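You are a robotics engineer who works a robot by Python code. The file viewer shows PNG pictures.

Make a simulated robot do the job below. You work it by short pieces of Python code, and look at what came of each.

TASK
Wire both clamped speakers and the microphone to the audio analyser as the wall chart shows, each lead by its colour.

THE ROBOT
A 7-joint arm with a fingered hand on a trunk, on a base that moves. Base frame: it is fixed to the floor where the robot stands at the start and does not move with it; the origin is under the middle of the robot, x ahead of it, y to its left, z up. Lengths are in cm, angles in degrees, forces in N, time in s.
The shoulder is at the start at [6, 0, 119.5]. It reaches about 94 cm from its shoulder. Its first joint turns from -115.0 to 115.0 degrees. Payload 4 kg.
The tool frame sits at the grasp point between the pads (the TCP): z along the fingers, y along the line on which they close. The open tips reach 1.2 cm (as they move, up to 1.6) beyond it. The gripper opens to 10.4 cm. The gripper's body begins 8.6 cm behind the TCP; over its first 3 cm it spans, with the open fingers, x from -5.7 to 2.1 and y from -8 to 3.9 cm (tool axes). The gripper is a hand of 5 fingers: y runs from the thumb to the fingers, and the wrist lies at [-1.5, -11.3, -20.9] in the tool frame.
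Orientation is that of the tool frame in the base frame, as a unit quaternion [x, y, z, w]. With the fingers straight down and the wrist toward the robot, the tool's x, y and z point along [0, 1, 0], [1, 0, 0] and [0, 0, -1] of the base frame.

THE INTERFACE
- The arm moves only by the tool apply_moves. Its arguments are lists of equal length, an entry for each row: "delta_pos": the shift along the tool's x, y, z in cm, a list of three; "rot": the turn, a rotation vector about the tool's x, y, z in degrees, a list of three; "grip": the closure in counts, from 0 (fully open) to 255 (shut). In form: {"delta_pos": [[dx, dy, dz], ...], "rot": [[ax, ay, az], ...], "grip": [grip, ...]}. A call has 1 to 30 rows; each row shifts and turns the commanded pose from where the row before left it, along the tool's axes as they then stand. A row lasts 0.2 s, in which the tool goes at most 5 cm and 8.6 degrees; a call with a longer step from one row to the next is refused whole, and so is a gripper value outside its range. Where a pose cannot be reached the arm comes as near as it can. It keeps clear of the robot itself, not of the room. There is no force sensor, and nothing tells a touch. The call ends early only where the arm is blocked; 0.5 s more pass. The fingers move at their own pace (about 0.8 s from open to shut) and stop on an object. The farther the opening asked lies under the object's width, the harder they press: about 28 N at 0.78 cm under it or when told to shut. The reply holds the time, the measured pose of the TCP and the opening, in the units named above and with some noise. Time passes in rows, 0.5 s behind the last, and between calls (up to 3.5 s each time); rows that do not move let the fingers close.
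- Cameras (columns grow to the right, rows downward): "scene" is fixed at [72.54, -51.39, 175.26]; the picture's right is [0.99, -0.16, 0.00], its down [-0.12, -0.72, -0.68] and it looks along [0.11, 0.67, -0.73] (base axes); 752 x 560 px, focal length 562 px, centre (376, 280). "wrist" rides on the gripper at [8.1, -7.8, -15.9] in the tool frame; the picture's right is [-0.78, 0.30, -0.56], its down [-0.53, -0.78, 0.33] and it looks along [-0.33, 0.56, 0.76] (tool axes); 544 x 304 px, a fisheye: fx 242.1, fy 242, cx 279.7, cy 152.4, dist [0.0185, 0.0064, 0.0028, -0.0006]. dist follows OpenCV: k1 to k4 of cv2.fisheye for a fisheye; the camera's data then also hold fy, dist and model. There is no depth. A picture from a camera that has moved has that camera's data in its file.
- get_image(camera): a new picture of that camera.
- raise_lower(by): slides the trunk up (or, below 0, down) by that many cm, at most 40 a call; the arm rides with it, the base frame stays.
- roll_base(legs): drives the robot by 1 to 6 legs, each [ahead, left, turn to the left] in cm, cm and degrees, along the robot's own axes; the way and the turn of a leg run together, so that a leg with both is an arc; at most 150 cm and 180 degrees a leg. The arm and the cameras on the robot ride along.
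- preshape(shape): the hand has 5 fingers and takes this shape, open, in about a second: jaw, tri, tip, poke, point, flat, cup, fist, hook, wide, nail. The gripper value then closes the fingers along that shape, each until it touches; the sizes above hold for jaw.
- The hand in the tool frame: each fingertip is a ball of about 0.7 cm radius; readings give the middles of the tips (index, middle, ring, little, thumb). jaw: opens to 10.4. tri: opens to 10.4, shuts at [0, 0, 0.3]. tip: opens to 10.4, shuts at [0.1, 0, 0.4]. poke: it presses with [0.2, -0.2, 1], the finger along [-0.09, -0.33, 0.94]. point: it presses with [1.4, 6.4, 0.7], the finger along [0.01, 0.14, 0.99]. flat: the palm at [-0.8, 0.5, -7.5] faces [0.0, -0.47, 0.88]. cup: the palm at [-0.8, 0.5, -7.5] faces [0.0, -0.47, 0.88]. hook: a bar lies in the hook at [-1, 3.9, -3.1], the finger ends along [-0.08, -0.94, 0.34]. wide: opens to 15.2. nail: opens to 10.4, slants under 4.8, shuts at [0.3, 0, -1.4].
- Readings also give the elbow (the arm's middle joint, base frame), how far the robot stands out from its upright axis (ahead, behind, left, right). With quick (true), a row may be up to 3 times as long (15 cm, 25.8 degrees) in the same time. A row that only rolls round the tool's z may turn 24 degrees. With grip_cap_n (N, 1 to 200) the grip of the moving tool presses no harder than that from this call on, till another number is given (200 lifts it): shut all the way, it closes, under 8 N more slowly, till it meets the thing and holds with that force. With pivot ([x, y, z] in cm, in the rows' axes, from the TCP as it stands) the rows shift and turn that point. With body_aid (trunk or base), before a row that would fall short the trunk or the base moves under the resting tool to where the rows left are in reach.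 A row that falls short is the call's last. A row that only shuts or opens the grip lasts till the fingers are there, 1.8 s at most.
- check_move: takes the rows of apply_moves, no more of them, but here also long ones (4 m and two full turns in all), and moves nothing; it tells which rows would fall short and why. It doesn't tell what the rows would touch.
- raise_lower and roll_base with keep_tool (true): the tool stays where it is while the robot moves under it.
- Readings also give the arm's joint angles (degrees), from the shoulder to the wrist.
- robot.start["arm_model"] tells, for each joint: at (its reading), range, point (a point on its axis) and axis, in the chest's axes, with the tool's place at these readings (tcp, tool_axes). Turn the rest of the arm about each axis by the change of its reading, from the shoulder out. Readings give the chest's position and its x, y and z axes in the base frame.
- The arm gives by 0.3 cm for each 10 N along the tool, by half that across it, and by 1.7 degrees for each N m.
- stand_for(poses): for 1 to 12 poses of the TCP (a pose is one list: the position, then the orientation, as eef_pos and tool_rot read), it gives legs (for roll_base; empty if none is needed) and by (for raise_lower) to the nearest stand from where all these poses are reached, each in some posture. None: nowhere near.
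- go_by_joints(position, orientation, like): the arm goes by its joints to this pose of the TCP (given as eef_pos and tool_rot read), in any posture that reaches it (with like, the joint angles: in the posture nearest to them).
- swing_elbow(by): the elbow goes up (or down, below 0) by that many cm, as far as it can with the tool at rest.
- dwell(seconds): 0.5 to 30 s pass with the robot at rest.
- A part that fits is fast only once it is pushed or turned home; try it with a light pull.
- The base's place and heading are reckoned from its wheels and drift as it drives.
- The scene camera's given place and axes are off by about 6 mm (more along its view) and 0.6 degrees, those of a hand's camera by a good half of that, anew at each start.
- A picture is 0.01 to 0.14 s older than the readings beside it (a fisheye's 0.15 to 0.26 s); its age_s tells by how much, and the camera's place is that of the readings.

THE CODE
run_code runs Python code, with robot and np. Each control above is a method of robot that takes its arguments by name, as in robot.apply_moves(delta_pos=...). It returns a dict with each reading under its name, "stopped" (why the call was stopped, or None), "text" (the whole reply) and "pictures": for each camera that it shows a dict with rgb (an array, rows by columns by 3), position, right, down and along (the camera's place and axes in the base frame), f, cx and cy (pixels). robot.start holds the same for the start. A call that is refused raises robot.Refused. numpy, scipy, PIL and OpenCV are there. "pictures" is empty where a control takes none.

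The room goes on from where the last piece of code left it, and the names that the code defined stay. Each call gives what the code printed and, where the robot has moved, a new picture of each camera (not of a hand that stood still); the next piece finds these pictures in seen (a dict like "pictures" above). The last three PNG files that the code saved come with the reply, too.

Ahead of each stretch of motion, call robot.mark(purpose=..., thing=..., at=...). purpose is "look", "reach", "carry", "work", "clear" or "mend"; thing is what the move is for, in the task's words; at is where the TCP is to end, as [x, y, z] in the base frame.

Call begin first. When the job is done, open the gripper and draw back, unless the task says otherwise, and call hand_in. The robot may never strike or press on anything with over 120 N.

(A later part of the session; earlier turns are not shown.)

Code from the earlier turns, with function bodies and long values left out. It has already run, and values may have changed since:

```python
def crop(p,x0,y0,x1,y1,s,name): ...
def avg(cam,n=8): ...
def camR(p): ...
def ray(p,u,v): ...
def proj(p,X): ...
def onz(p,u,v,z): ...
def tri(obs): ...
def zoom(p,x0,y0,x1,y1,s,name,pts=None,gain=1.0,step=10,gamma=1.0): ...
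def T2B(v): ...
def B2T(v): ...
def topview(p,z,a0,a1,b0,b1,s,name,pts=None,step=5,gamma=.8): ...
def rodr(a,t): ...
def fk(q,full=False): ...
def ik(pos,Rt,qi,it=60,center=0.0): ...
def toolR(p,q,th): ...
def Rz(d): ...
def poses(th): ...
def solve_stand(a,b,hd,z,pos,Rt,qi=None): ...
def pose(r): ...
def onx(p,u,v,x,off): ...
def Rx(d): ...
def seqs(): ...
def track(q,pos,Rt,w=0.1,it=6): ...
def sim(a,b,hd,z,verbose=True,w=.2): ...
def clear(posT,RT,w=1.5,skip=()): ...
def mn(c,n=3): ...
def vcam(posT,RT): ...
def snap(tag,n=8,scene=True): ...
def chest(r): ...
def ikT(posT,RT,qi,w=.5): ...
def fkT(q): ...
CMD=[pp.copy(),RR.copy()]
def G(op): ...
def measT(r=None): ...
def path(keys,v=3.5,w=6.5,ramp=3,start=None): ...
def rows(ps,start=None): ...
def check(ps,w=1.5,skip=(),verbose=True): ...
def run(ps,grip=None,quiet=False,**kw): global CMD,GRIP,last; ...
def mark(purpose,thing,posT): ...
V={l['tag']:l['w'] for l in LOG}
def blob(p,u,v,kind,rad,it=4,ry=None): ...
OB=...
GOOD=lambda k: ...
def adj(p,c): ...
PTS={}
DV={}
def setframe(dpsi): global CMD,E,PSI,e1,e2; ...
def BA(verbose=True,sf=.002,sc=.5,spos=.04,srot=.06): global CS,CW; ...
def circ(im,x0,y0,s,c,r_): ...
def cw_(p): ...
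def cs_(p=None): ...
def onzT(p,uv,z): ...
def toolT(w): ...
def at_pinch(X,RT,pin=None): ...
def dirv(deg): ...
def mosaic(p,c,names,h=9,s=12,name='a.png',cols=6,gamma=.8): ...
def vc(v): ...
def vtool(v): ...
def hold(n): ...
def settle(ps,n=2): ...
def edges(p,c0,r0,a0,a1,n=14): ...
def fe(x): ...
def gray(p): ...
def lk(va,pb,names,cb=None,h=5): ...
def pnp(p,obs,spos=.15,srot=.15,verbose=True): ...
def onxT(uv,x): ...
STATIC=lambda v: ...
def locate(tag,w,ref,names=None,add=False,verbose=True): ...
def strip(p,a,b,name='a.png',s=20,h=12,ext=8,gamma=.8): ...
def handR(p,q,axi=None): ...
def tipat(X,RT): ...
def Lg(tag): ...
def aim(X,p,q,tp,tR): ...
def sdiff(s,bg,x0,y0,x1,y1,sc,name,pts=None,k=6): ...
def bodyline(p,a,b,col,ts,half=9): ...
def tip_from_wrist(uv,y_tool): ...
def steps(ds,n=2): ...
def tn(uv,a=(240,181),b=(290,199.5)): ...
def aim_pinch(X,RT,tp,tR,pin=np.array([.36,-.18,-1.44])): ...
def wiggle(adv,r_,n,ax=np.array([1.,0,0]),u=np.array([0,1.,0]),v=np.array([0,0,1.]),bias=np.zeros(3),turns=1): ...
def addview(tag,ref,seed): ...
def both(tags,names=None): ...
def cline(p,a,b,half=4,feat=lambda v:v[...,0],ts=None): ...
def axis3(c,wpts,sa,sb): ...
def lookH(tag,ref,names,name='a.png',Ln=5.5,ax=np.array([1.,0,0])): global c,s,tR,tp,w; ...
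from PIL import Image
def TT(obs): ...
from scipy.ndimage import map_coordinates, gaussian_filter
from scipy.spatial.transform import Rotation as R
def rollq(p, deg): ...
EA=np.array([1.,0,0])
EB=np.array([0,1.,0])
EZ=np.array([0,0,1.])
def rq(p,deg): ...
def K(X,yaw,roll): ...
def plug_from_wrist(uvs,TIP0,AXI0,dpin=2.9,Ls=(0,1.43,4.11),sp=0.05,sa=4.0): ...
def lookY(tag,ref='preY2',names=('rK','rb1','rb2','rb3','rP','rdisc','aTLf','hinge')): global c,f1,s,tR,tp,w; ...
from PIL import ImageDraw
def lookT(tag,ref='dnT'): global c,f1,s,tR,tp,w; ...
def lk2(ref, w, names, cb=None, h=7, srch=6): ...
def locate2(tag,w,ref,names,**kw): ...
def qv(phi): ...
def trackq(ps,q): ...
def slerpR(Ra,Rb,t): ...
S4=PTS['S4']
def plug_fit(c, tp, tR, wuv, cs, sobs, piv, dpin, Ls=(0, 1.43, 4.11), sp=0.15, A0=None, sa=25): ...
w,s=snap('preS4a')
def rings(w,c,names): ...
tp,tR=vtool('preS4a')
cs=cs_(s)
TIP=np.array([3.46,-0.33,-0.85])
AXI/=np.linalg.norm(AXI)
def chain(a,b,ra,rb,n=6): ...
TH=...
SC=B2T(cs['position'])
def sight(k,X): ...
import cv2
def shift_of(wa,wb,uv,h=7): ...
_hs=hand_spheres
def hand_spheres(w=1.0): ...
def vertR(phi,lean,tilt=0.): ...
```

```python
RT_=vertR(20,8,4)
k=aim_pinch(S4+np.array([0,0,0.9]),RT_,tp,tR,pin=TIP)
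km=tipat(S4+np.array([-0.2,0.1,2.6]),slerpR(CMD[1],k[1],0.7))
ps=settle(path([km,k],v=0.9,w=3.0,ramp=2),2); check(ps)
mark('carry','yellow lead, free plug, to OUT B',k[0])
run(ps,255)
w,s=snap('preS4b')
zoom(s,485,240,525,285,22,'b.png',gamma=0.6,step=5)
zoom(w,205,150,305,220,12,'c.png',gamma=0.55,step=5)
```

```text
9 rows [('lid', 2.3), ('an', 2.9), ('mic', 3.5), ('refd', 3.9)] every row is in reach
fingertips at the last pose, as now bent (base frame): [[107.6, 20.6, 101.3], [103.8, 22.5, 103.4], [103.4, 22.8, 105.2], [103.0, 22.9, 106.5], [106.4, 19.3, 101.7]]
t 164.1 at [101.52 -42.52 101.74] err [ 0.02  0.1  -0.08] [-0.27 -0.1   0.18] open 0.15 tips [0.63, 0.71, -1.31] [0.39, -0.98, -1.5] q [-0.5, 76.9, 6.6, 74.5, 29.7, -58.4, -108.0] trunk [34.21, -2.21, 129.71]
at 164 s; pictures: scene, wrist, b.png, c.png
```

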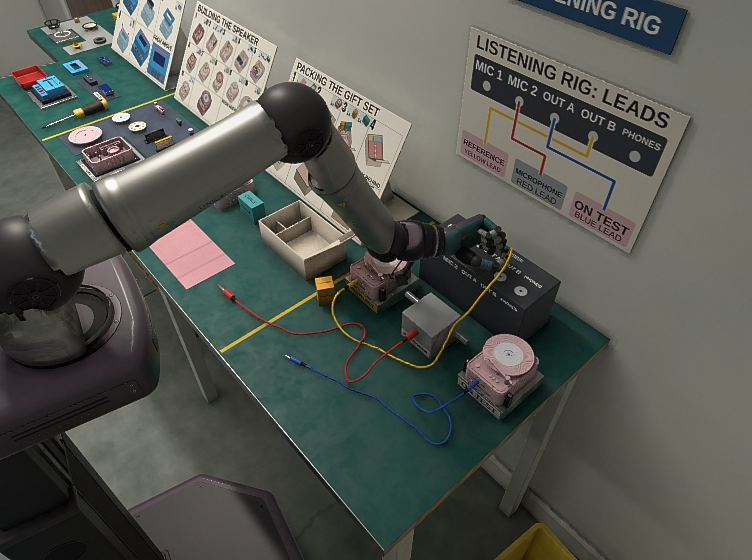

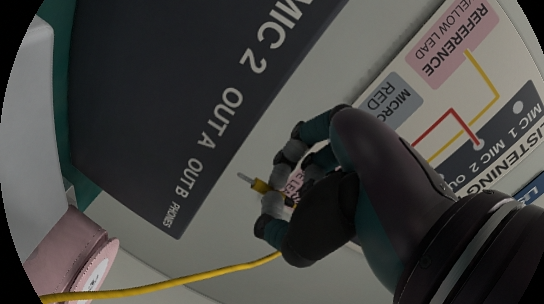

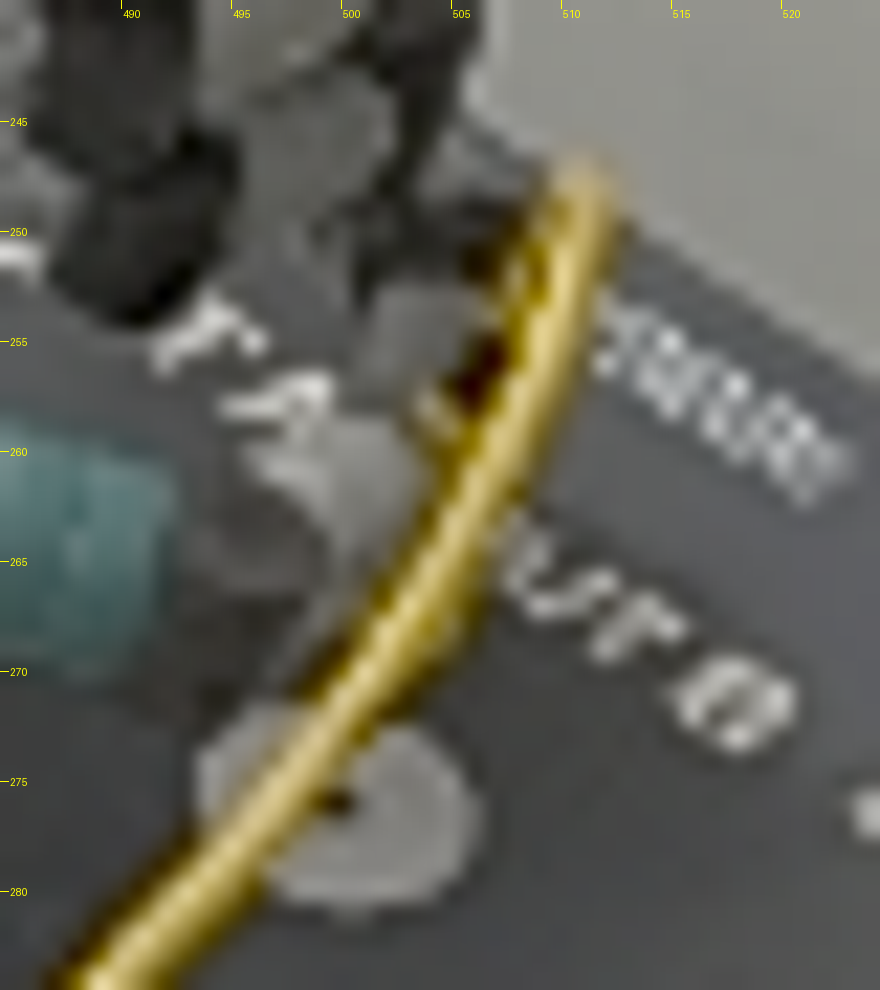

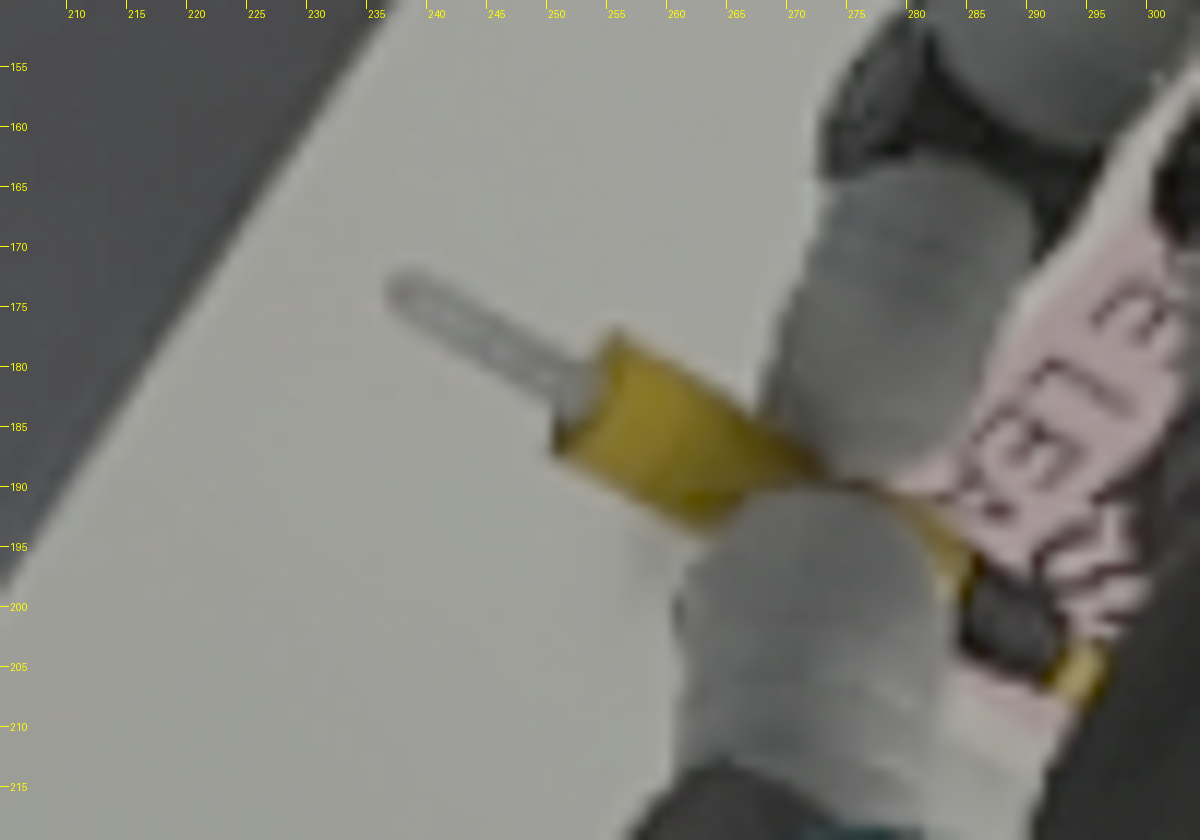

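```python
def on_plane(c,uv,axis,val):
    o=B2T(c['position']); r=ray(c,uv[0],uv[1]); r=r[1] if isinstance(r,tuple) else r
    d=B2T(c['position']+r)-o
    return o+d*(val-o[axis])/d[axis]
def match3(ca,Ia,cb,Ib,X,dirs,half=0.6,srch=7,ua=None):
    # warp a patch of the plane through X (spanned by dirs) from view a to view b, and match it
    ub=proj(cb,T2B(X)); pa=proj(ca,T2B(X)); da=np.zeros(2) if ua is None else np.array(ua)-pa
    Ja=np.array([proj(ca,T2B(X+0.05*d))-proj(ca,T2B(X-0.05*d)) for d in dirs]).T/0.1
    Jb=np.array([proj(cb,T2B(X+0.05*d))-proj(cb,T2B(X-0.05*d)) for d in dirs]).T/0.1
    h=float(np.clip(half*np.sqrt(abs(np.linalg.det(Jb))),5,12)); h=round(h)
    if not(h+srch<ub[0]<543-h-srch and h+srch<ub[1]<303-h-srch): return None
    M=Ja@np.linalg.inv(Jb)
    g=np.arange(-h,h+0.01,0.25); gx,gy=np.meshgrid(g,g)
    T=map_coordinates(Ia,[pa[1]+da[1]+M[1,0]*gx+M[1,1]*gy,pa[0]+da[0]+M[0,0]*gx+M[0,1]*gy],order=3).astype(np.float32)
    g=np.arange(-h-srch,h+srch+0.01,0.25); gx,gy=np.meshgrid(g,g)
    S=map_coordinates(Ib,[ub[1]+gy,ub[0]+gx],order=3).astype(np.float32)
    r=cv2.matchTemplate(S,T,cv2.TM_CCOEFF_NORMED); j,i=np.unravel_index(r.argmax(),r.shape)
    if r.max()<0.7 or not(0<i<r.shape[1]-1 and 0<j<r.shape[0]-1): return None
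    dx=0.5*(r[j,i-1]-r[j,i+1])/(r[j,i-1]-2*r[j,i]+r[j,i+1]); dy=0.5*(r[j-1,i]-r[j+1,i])/(r[j-1,i]-2*r[j,i]+r[j+1,i])
    return ub+np.array([(i+dx)*0.25-srch,(j+dy)*0.25-srch]),float(r.max())
gray=lambda p:p['rgb'].astype(np.float32).mean(2)
ca=vc('preS4a'); Ia=gray(V['preS4a']); cm=vc('midY1'); Im=gray(V['midY1']); cw=cw_(w); Ib=gray(w)
print(on_plane(ca,(168,47),0,97.64),on_plane(ca,(155,112),0,97.64),on_plane(ca,(151,183),0,97.64))
zT=on_plane(ca,(155,112),0,97.64)[2]
FN=[]; ob={}; oa={}
for i,b_ in enumerate([-31.6,-33.0,-35.1,-36.4,-38.0,-40.1,-41.4,-43.0,-45.6,-47.4]):
    X=np.array([97.64,b_,zT]); ua=proj(ca,T2B(X))
    m1=match3(ca,Ia,cm,Im,X,(EB,EZ),srch=4); m2=match3(ca,Ia,cw,Ib,X,(EB,EZ))
    if m1 is None: print(b_,'no m1'); continue
    r2=tri([(ca,*ua),(cm,*m1[0])]); Xn=B2T(r2[0]); n='F%d'%i; PTS[n]=Xn; FN.append(n); oa[n]=tuple(ua)
    print(n,Xn,r2[1],round(m1[1],2),None if m2 is None else (np.round(m2[0]-proj(cw,T2B(Xn)),2),round(m2[1],2)))
    if m2 is not None: ob[n]=tuple(m2[0])
OB['preS4a'].update(oa)
V['preS4b']=w; OB['preS4b']=ob; DV['preS4b']=pnp(w,ob); c=vc('preS4b'); tp,tR=vtool('preS4b'); print(tp-CMD[0])
im=mosaic(w,c,['aTRf','tdisc','mTRb','mTLb','F0','F4'],h=14,s=8,name='a.png',cols=6)
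print('tip',tp+tR@TIP,'S4',S4,'axis',tR@AXI)
cs=cs_(s)
for L in (0,1.4,4.0,5.0): print(L,proj(cs,T2B(tp+tR@(TIP-L*AXI))))
print(proj(cs,T2B(S4)))
```

```text
[ 97.64 -33.25  96.39] [ 97.64 -37.91  96.07] [ 97.64 -47.14  95.88]
F0 [ 97.62 -31.57  96.1 ] [0.01, 0.01] 0.94 (array([-0.59, -1.77]), 0.97)
F1 [ 97.6  -32.95  96.12] [0.02, 0.02] 0.93 (array([-1.58, -1.36]), 0.98)
F2 [ 97.6  -35.03  96.12] [0.01, 0.01] 0.94 (array([-1.8 , -0.82]), 0.98)
F3 [ 97.61 -36.34  96.11] [0.01, 0.01] 0.92 (array([-1.79, -0.57]), 0.98)
F4 [ 97.61 -37.93  96.11] [0.01, 0.01] 0.94 (array([-1.79, -0.22]), 0.98)
F5 [ 97.58 -39.98  96.13] [0.01, 0.01] 0.94 (array([-2.11, -0.09]), 0.95)
F6 [ 97.59 -41.28  96.13] [0.01, 0.01] 0.92 (array([-2.07,  0.05]), 0.95)
F7 [ 97.59 -42.87  96.12] [0.01, 0.01] 0.89 (array([-1.92,  0.12]), 0.95)
F8 [ 97.58 -45.42  96.14] [0.01, 0.01] 0.92 (array([-2.09,  0.28]), 0.86)
F9 [ 97.6  -47.27  96.11] [0.01, 0.01] 0.86 (array([-1.73,  0.42]), 0.9)
pnp 10 rms 0.14 [ 0.03 -0.    0.16  0.    0.13 -0.13] []
[ 0.04 -0.1   0.07]
tip [100.56 -41.67  98.61] S4 [100.61 -41.54  97.66] axis [-0.08  0.05 -1.  ]
0 [500.79 273.18]
1.4 [502.65 267.96]
4.0 [506.19 257.99]
5.0 [507.58 254.06]
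[499.62 276.17]
at 164 s; pictures: a.png
```

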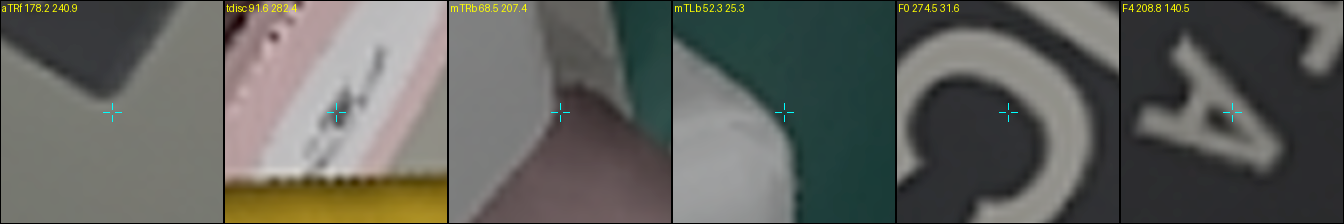

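```python
def outline(cam,Xt,ax,prof):
    # silhouette points of a body of revolution: prof = [(L0,L1,r0,r1),...]
    u=np.cross(ax,[0.3,0.5,0.81]); u/=np.linalg.norm(u); v=np.cross(ax,u); out=[]
    an=np.linspace(0,2*np.pi,40)
    for L0,L1,r0,r1 in prof:
        P=[proj(cam,T2B(Xt-L*ax+r*(np.cos(a_)*u+np.sin(a_)*v))) for L,r in ((L0,r0),(L1,r1)) for a_ in an]
        out.append(cv2.convexHull(np.array(P,np.float32))[:,0,:])
    return out
SMALL=[(0.0,0.12,0.06,0.165),(0.12,1.4,0.175,0.175),(1.4,4.03,0.45,0.45),(4.03,5.0,0.36,0.25)]
def overlay(p,cam,Xt,ax,prof,x0,y0,x1,y1,sc,name,gamma=0.6,extra=()):
    A=np.clip(p['rgb'][y0:y1,x0:x1]/255.,0,1)**gamma
    im=Image.fromarray((A*255).astype(np.uint8)).resize(((x1-x0)*sc,(y1-y0)*sc),Image.BICUBIC); d=ImageDraw.Draw(im)
    f=lambda u:((u[0]-x0+0.5)*sc,(u[1]-y0+0.5)*sc)
    for hull in outline(cam,Xt,ax,prof):
        d.line([f(u) for u in hull]+[f(hull[0])],fill=(0,255,255))
    for X in extra:
        u=f(proj(cam,T2B(X))); d.line([u[0]-8,u[1],u[0]+8,u[1]],fill=(255,0,255)); d.line([u[0],u[1]-8,u[0],u[1]+8],fill=(255,0,255))
    im.save(name)
overlay(s,cs,tp+tR@TIP,tR@AXI,SMALL,490,248,516,282,30,'b.png',extra=[S4])
overlay(w,c,tp+tR@TIP,tR@AXI,SMALL,215,155,300,215,14,'c.png',extra=[S4])
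```

```text
at 164 s; pictures: b.png, c.png
```

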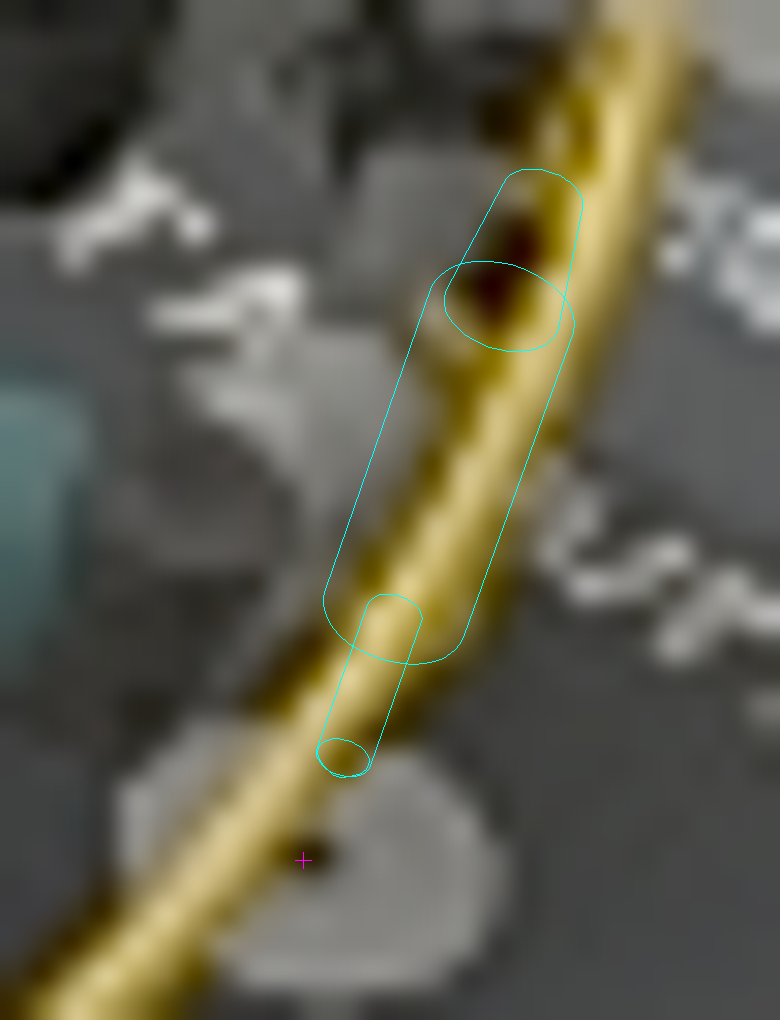

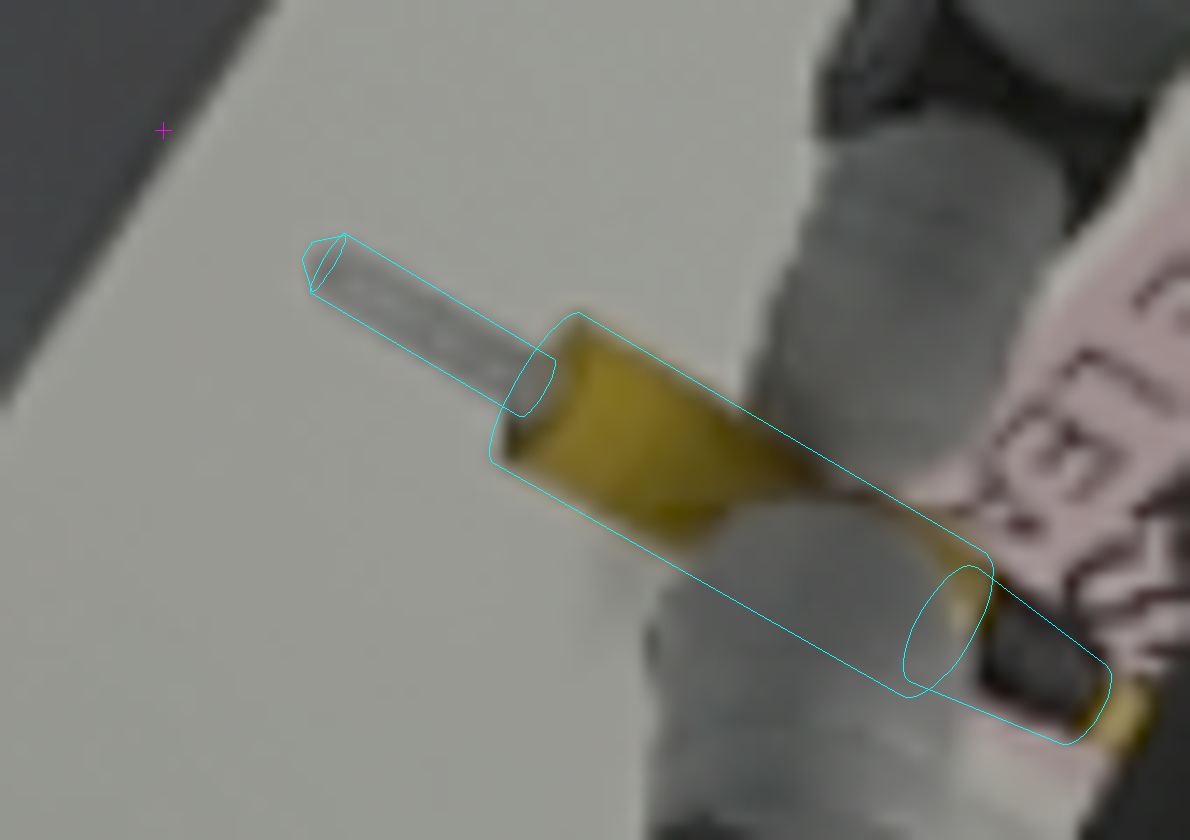

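```python
vd=np.array([-0.3,0.43,0.85]); TIP=TIP+0.08*vd
AXI=TIP-np.array([0.22,-0.38,-1.07]); AXI/=np.linalg.norm(AXI); print(AXI)
def locateF(tag,w,ref='preS4b',names=None):
    ca=vc(ref); Ia=gray(V[ref]); cw=cw_(w); Ib=gray(w); ob={}
    for n in (names or FN):
        if n not in OB[ref]: continue
        m=match3(ca,Ia,cw,Ib,PTS[n],(EB,EZ),ua=OB[ref][n])
        if m is not None: ob[n]=tuple(m[0])
    V[tag]=w; OB[tag]=ob; DV[tag]=pnp(w,ob); tp,tR=vtool(tag); print('tool-CMD',tp-CMD[0])
    return vc(tag),tp,tR
def lookS(tag,S,prof=SMALL,ref='preS4b'):
    global w,s,c,tp,tR,cs
    w,s=snap(tag); c,tp,tR=locateF(tag,w,ref); cs=cs_(s)
    print('tip-S',tp+tR@TIP-S,'axis',tR@AXI)
    u=proj(cs,T2B(S)).astype(int)
    overlay(s,cs,tp+tR@TIP,tR@AXI,prof,u[0]-11,u[1]-26,u[0]+17,u[1]+8,26,'b.png',extra=[S])
    overlay(w,c,tp+tR@TIP,tR@AXI,prof,215,155,300,215,12,'c.png',extra=[S])
d=S4+np.array([0,0,0.3])-(tp+tR@TIP); print(d)
run(steps([(d[0],d[1],d[2]*0.4),(0,0,d[2]*0.6)],2),255)
lookS('preS4c',S4)
```

```text
[1.   0.03 0.09]
[-0.01  0.19 -0.67]
t 165.1 at [101.36 -42.26 101.19] err [-0.13  0.17  0.03] [-0.27 -0.1   0.18] open 0.15 tips [0.63, 0.71, -1.31] [0.39, -0.98, -1.5] q [-0.8, 78.0, 6.6, 73.7, 29.8, -58.7, -107.9] trunk [34.21, -2.2, 129.71]
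pnp 10 rms 0.19 [ 0.07  0.06  0.33 -0.02  0.14 -0.14] []
tool-CMD [ 0.08 -0.07  0.02]
tip-S [0.04 0.02 0.25] axis [-0.06  0.03 -1.  ]
at 165 s; pictures: scene, wrist, b.png, c.png
```

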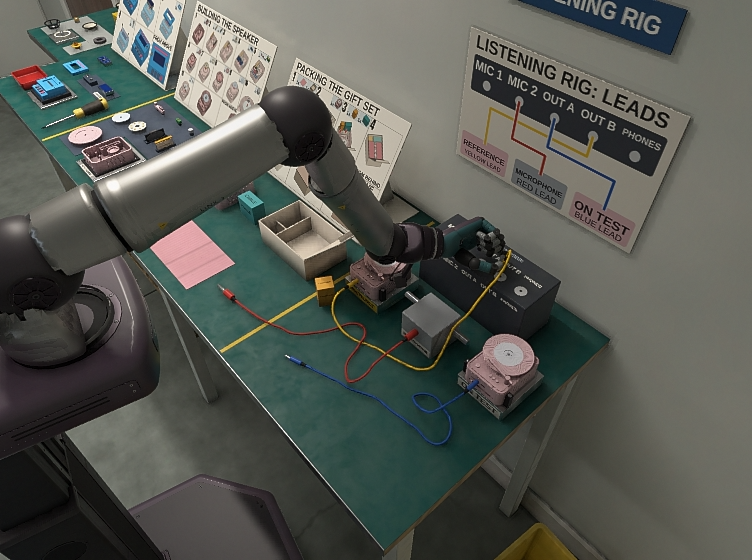

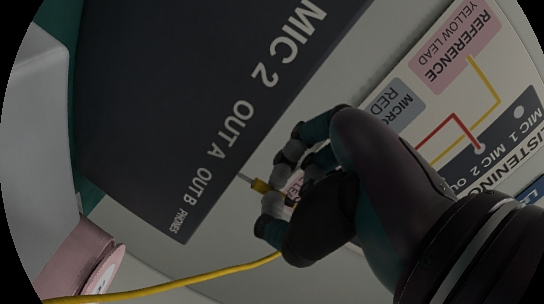

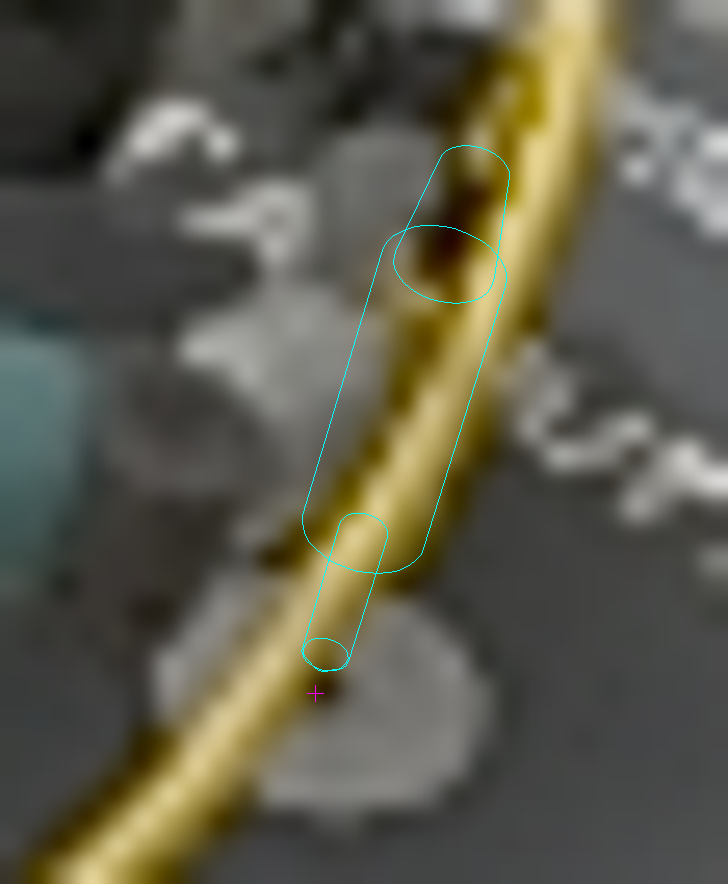

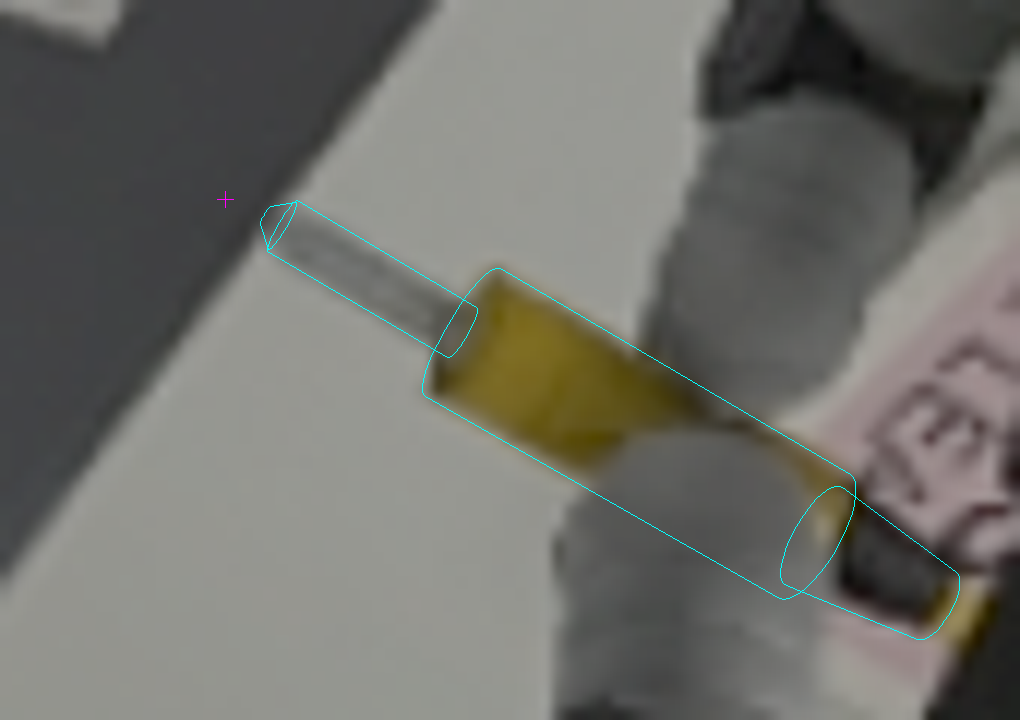

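```python
mark('work','yellow lead plug into OUT B',CMD[0]-np.array([0,0,1.9]))
run(steps([(-0.04,0,-0.2),(-0.02,0.0,-0.2),(-0.01,0.0,-0.2)],2),255)
lookS('inS4a',S4)
```

```text
t 166.7 at [101.36 -42.31 100.72] err [-0.06  0.12  0.16] [-0.25  0.12  0.19] open 0.19 tips [0.52, 0.58, -1.38] [0.64, -1.06, -1.59] q [-0.8, 78.6, 6.4, 73.4, 29.6, -58.8, -107.6] trunk [34.18, -2.22, 129.71]
pnp 10 rms 0.2 [ 0.06  0.07  0.3  -0.02  0.13 -0.14] []
tool-CMD [ 0.05 -0.16  0.14]
tip-S [-0.05 -0.06 -0.23] axis [-0.06  0.03 -1.  ]
at 167 s; pictures: scene, wrist, b.png, c.png
```

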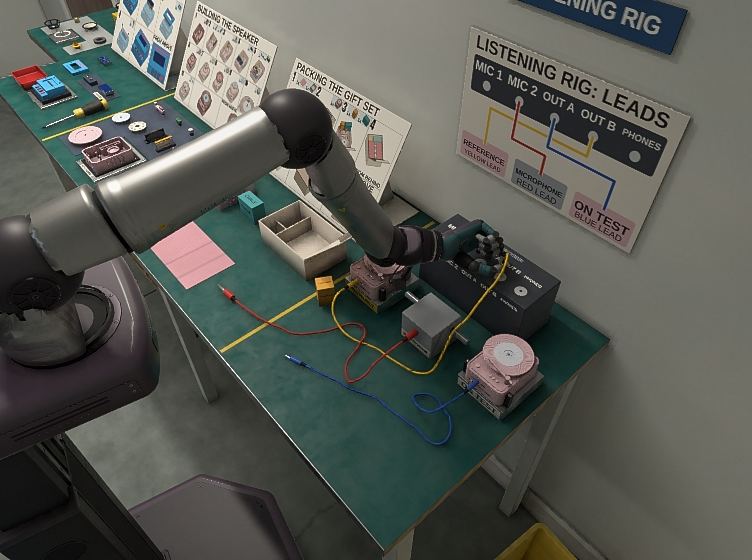

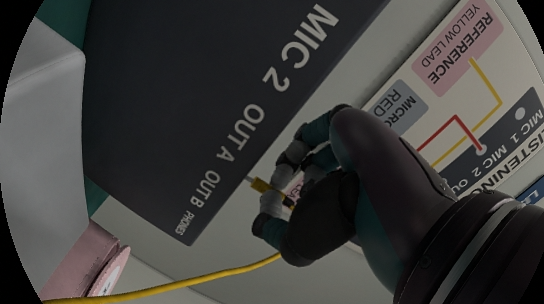

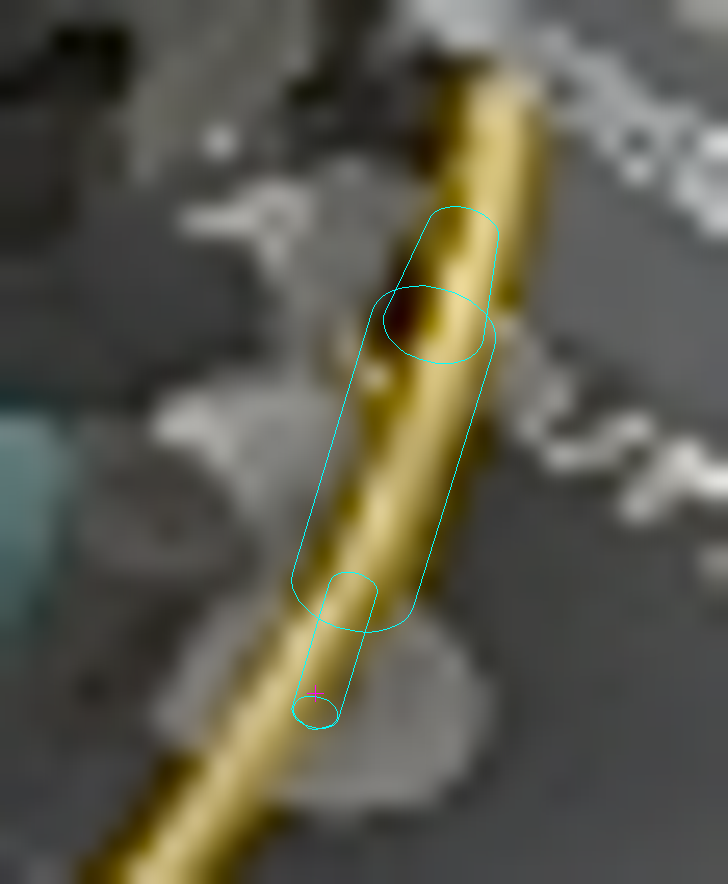

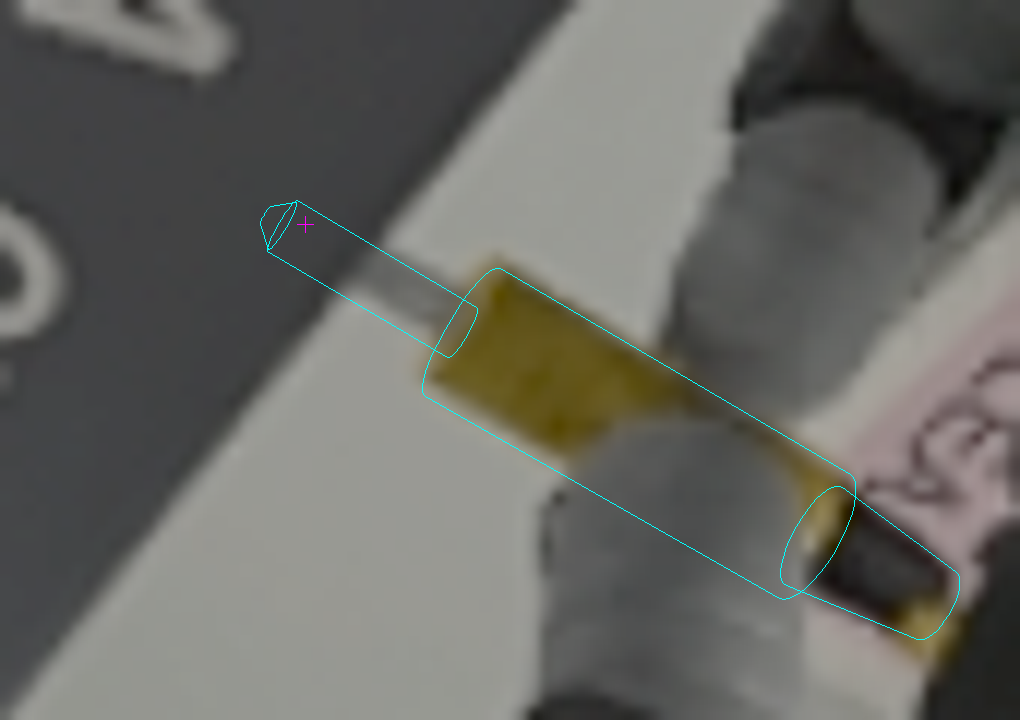

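```python
PV=np.array([0.3,-0.36,-1.13])
print('pinch now',tp+tR@PV-S4)
R0=CMD[1].copy(); X0=tp+tR@PV
R1=vertR(21,23,1); X1=S4+np.array([0,0,2.3])
offs=tp-CMD[0]-np.array([0,0,0.08])
ps=[]
for f_,g_ in [(0.0,0.3),(0.2,0.55),(0.45,0.75),(0.75,0.9),(1.0,1.0)]:
    Rk=slerpR(R0,R1,f_); Xk=X0+(X1-X0)*g_
    ps.append((Xk-Rk@PV-offs,Rk))
ps=settle(ps,2); check(ps,0.3)
run(ps,255)
w,s=snap('inS4b'); c,tp,tR=locateF('inS4b',w); cs=cs_(s)
print('pinch',tp+tR@PV-S4)
overlay(s,cs,S4-[0,0,0.9],-EZ,SMALL,488,250,516,284,26,'b.png',extra=[S4])
overlay(w,c,S4-[0,0,0.9],-EZ,SMALL,215,155,305,220,12,'c.png',extra=[S4])
```

```text
pinch now [ 0.12 -0.08  2.92]
7 rows [('an', 1.5), ('lid', 1.9), ('mic', 2.6), ('refd', 3.2)] every row is in reach
fingertips at the last pose, as now bent (base frame): [[107.2, 20.7, 99.9], [103.7, 22.2, 102.7], [103.7, 22.1, 104.7], [103.6, 21.9, 105.9], [106.1, 19.3, 99.8]]
t 169.4 at [101.23 -42.25  99.76] err [-0.07  0.08  0.03] [-0.14  0.21  0.03] open 0.13 tips [0.34, 0.54, -1.32] [0.53, -1.03, -1.43] q [4.1, 73.7, 10.6, 76.6, 28.1, -47.0, -100.8] trunk [34.2, -2.24, 129.71]
pnp 10 rms 0.14 [-0.    0.06  0.25  0.04  0.1  -0.09] []
tool-CMD [-0.02 -0.09  0.09]
pinch [-0.07  0.07  2.33]
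at 169 s; pictures: scene, wrist, b.png, c.png
```

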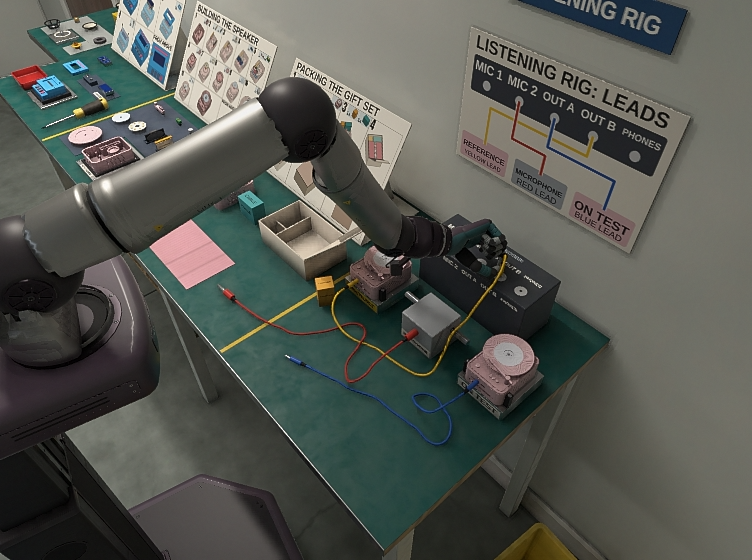

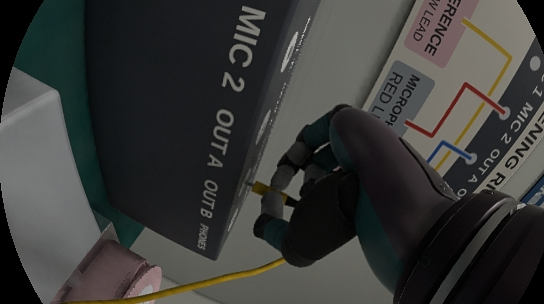

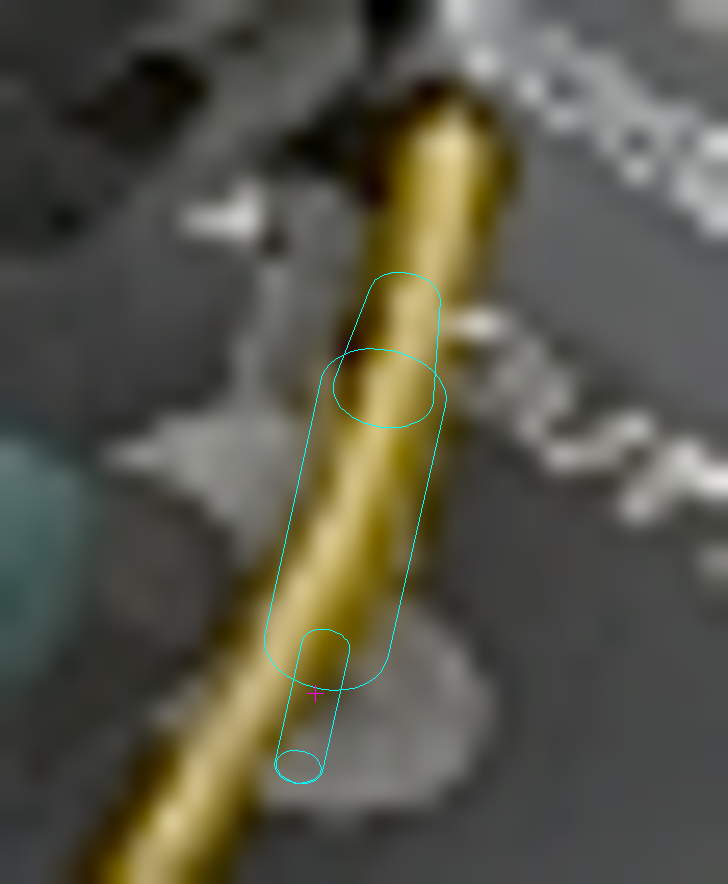

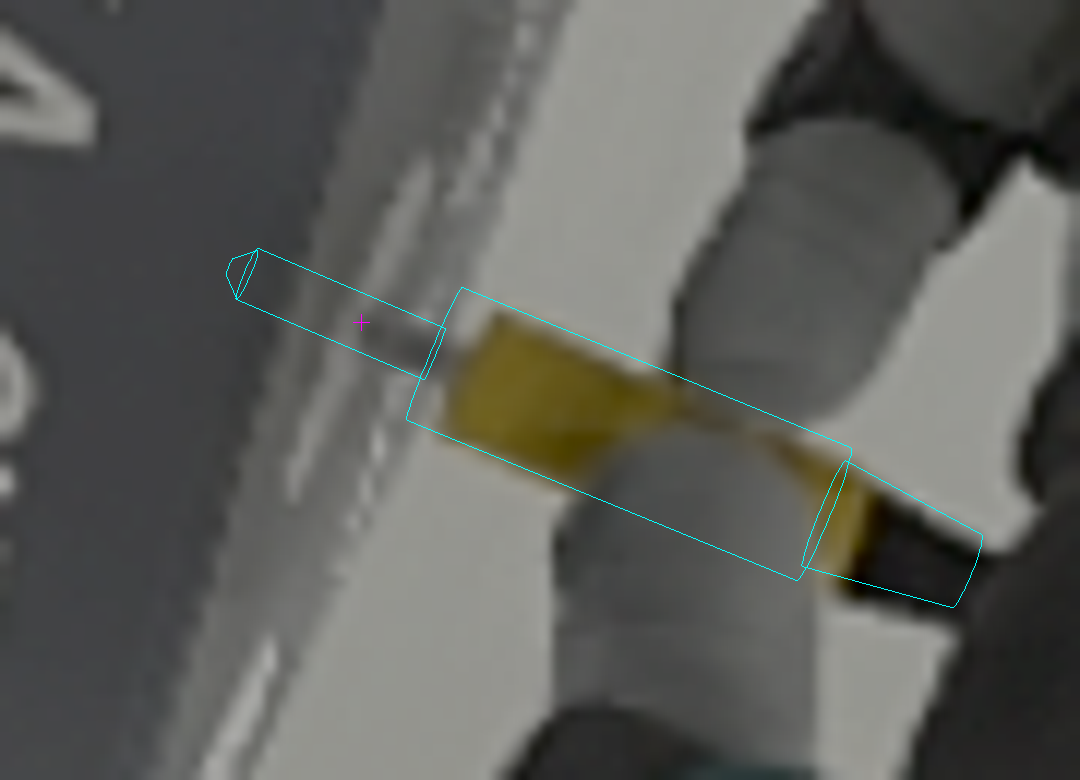

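```python
def lookV(tag,S,depth,prof=SMALL,ref='inS4b'):
    global w,s,c,tp,tR,cs
    w,s=snap(tag); c,tp,tR=locateF(tag,w,ref); cs=cs_(s)
    print('pinch',tp+tR@PV-S)
    u=proj(cs,T2B(S)).astype(int)
    overlay(s,cs,S-[0,0,depth],-EZ,prof,u[0]-11,u[1]-26,u[0]+17,u[1]+8,20,'b.png',extra=[S])
    overlay(w,c,S-[0,0,depth],-EZ,prof,225,155,310,220,12,'c.png',extra=[S])
qq=qv(21)
ds=[np.array([0.05,-0.05,-0.22])]+[np.array([0,0,-0.22])-0.025*qq]*4
run(steps(ds,2),255,grip_cap_n=28)
lookV('inS4c',S4,1.4)
```

```text
t 170.9 at [101.37 -42.23  99.23] err [-0.01  0.24  0.6 ] [-0.29 -0.   -0.05] open 0.18 tips [0.44, 0.56, -1.38] [0.28, -1.04, -1.54] q [4.7, 74.8, 11.5, 75.3, 27.6, -47.2, -101.6] trunk [34.03, -2.39, 129.4]
pnp 10 rms 0.15 [ 0.06  0.13  0.05 -0.02  0.14 -0.17] []
tool-CMD [0.08 0.01 0.67]
pinch [0.11 0.03 1.8 ]
at 171 s; pictures: scene, wrist, b.png, c.png
```

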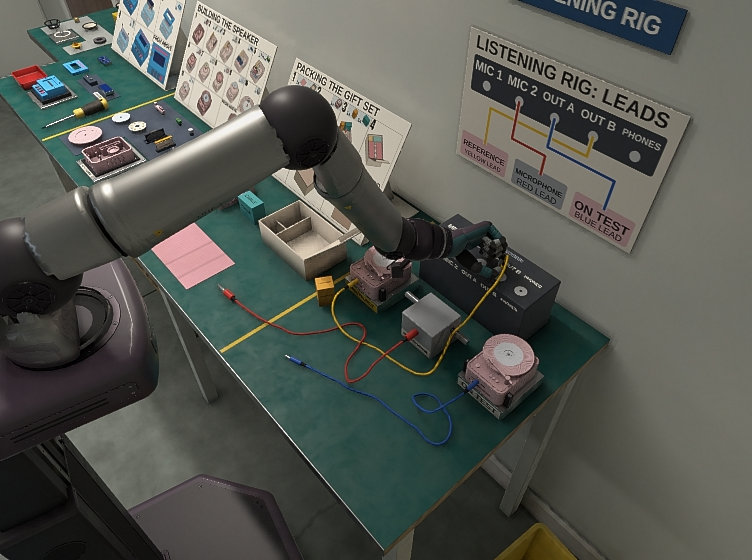

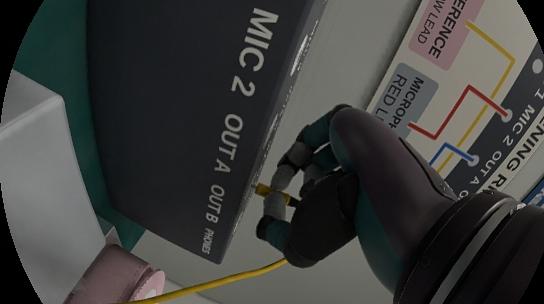

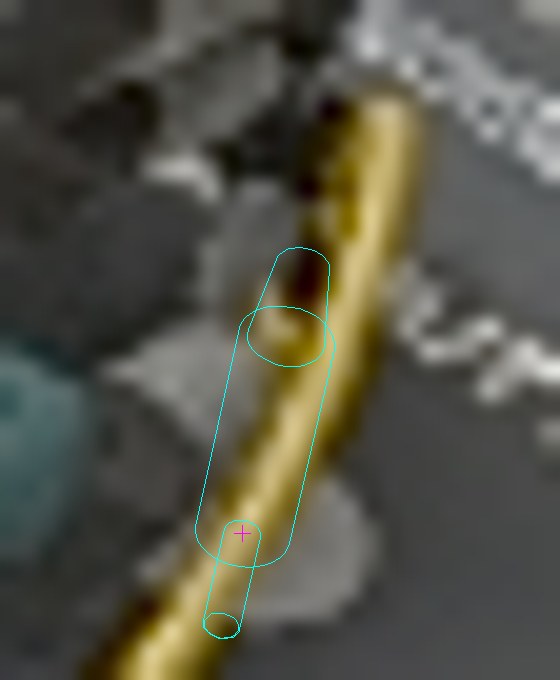

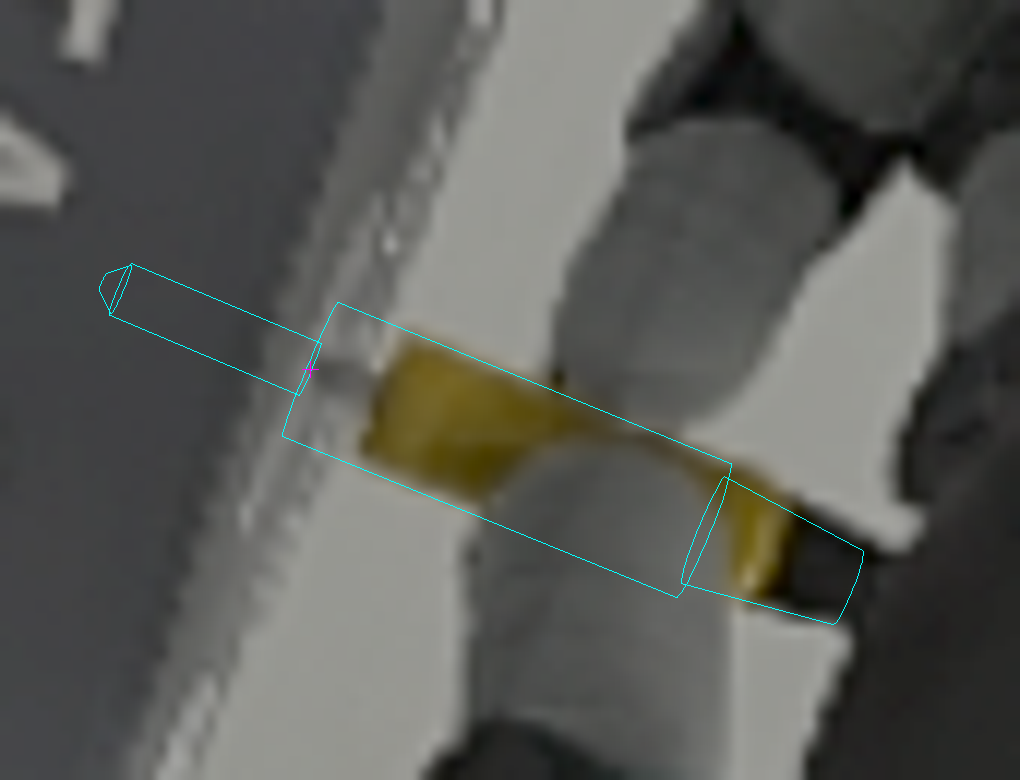

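```python
def wig(adv,r0,cen,n=8,a0=90,u=EA,v=EB,ax=-EZ,nadv=4):
    P0=CMD[0].copy(); R0=CMD[1].copy(); ps=[]
    for i in range(n):
        a_=np.radians(a0+360*i/n)
        ps.append((P0+ax*adv*min((i+1)/nadv,1)+np.array(cen)+r0*(np.cos(a_)*u+np.sin(a_)*v),R0))
    ps.append((P0+ax*adv+np.array(cen),R0))
    return settle(ps,1)
run(wig(0.2,0.21,(-0.08,0.05,0),a0=135),255)
lookV('inS4d',S4,1.4)
```

```text
t 173.0 at [101.19 -42.23  98.99] err [-0.12  0.19  0.56] [-0.29 -0.   -0.05] open 0.16 tips [0.44, 0.56, -1.38] [0.28, -1.04, -1.54] q [4.6, 75.0, 11.4, 75.2, 27.6, -47.3, -101.4] trunk [34.14, -2.38, 129.38]
pnp 10 rms 0.17 [ 0.03  0.1   0.14  0.01  0.1  -0.11] []
tool-CMD [0.18 0.   0.59]
pinch [0.13 0.07 1.52]
at 173 s; pictures: scene, wrist, b.png, c.png
```

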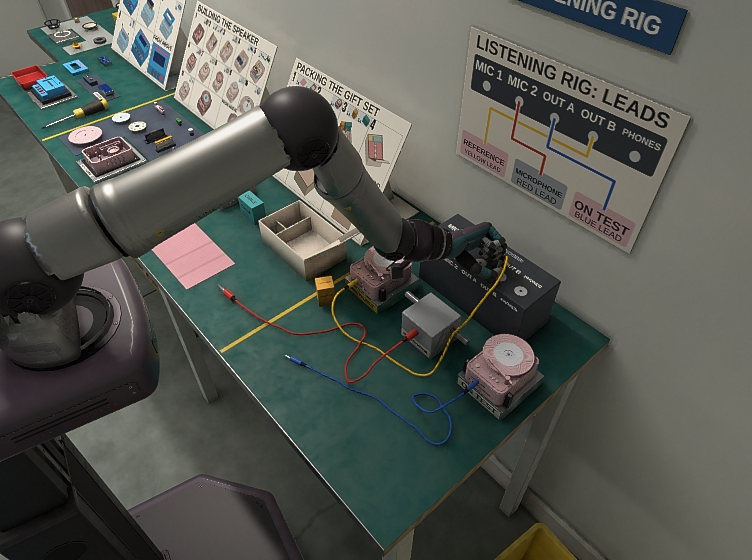

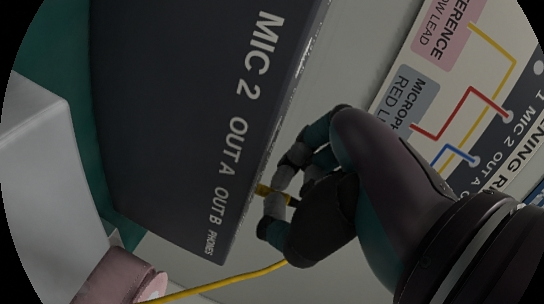

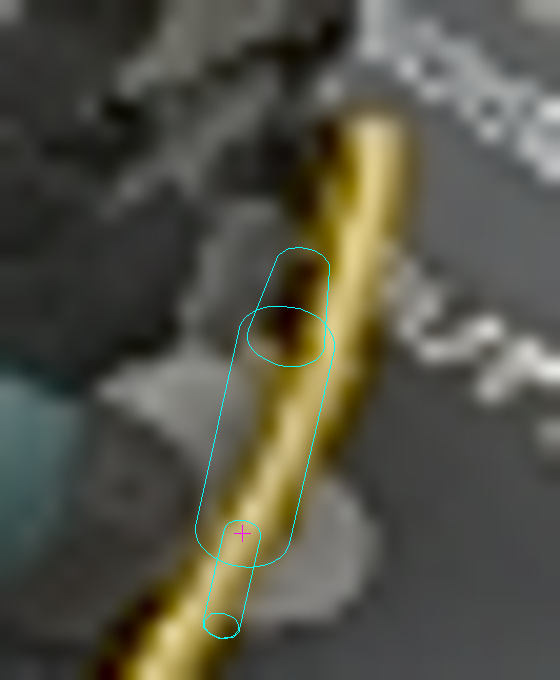

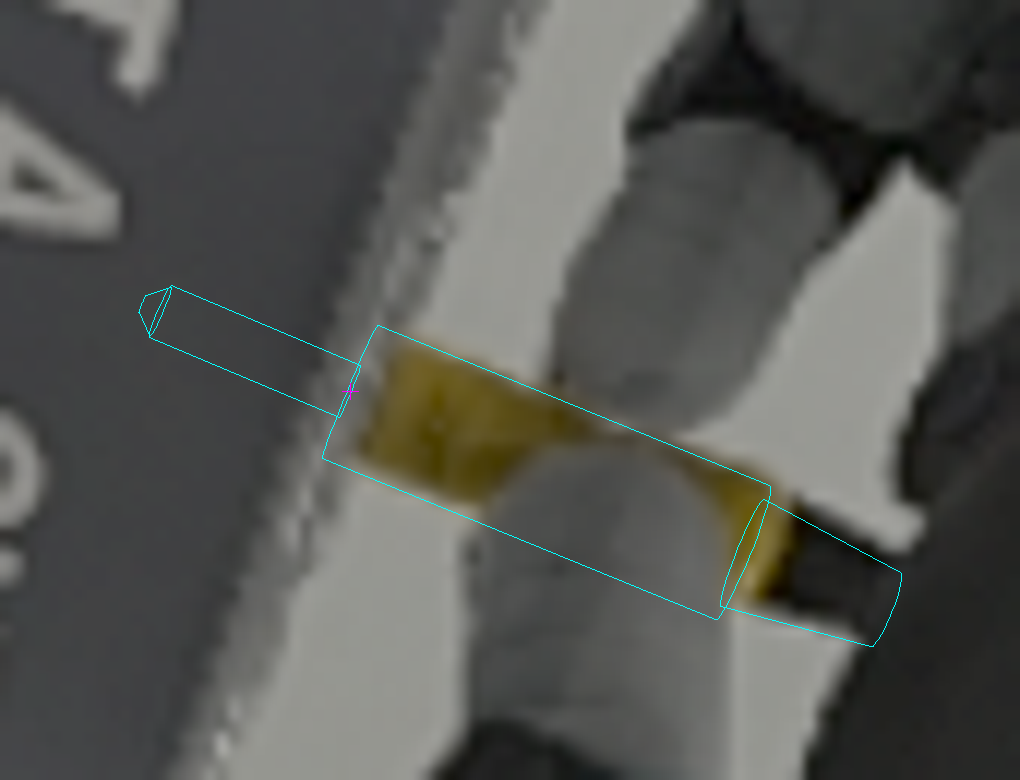

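```python
run(wig(0.27,0.17,(-0.1,-0.03,0),a0=135),255)
lookV('inS4e',S4,1.4)
```

```text
t 175.2 at [101.27 -42.44  98.86] err [0.07 0.01 0.7 ] [-0.29 -0.   -0.05] open 0.16 tips [0.44, 0.56, -1.38] [0.28, -1.04, -1.54] q [4.5, 75.2, 11.2, 75.2, 27.3, -47.4, -101.0] trunk [34.11, -2.37, 129.39]
pnp 10 rms 0.15 [ 0.01  0.05  0.08  0.01  0.08 -0.09] []
tool-CMD [ 0.2  -0.02  0.71]
pinch [0.05 0.02 1.37]
at 175 s; pictures: scene, wrist, b.png, c.png
```

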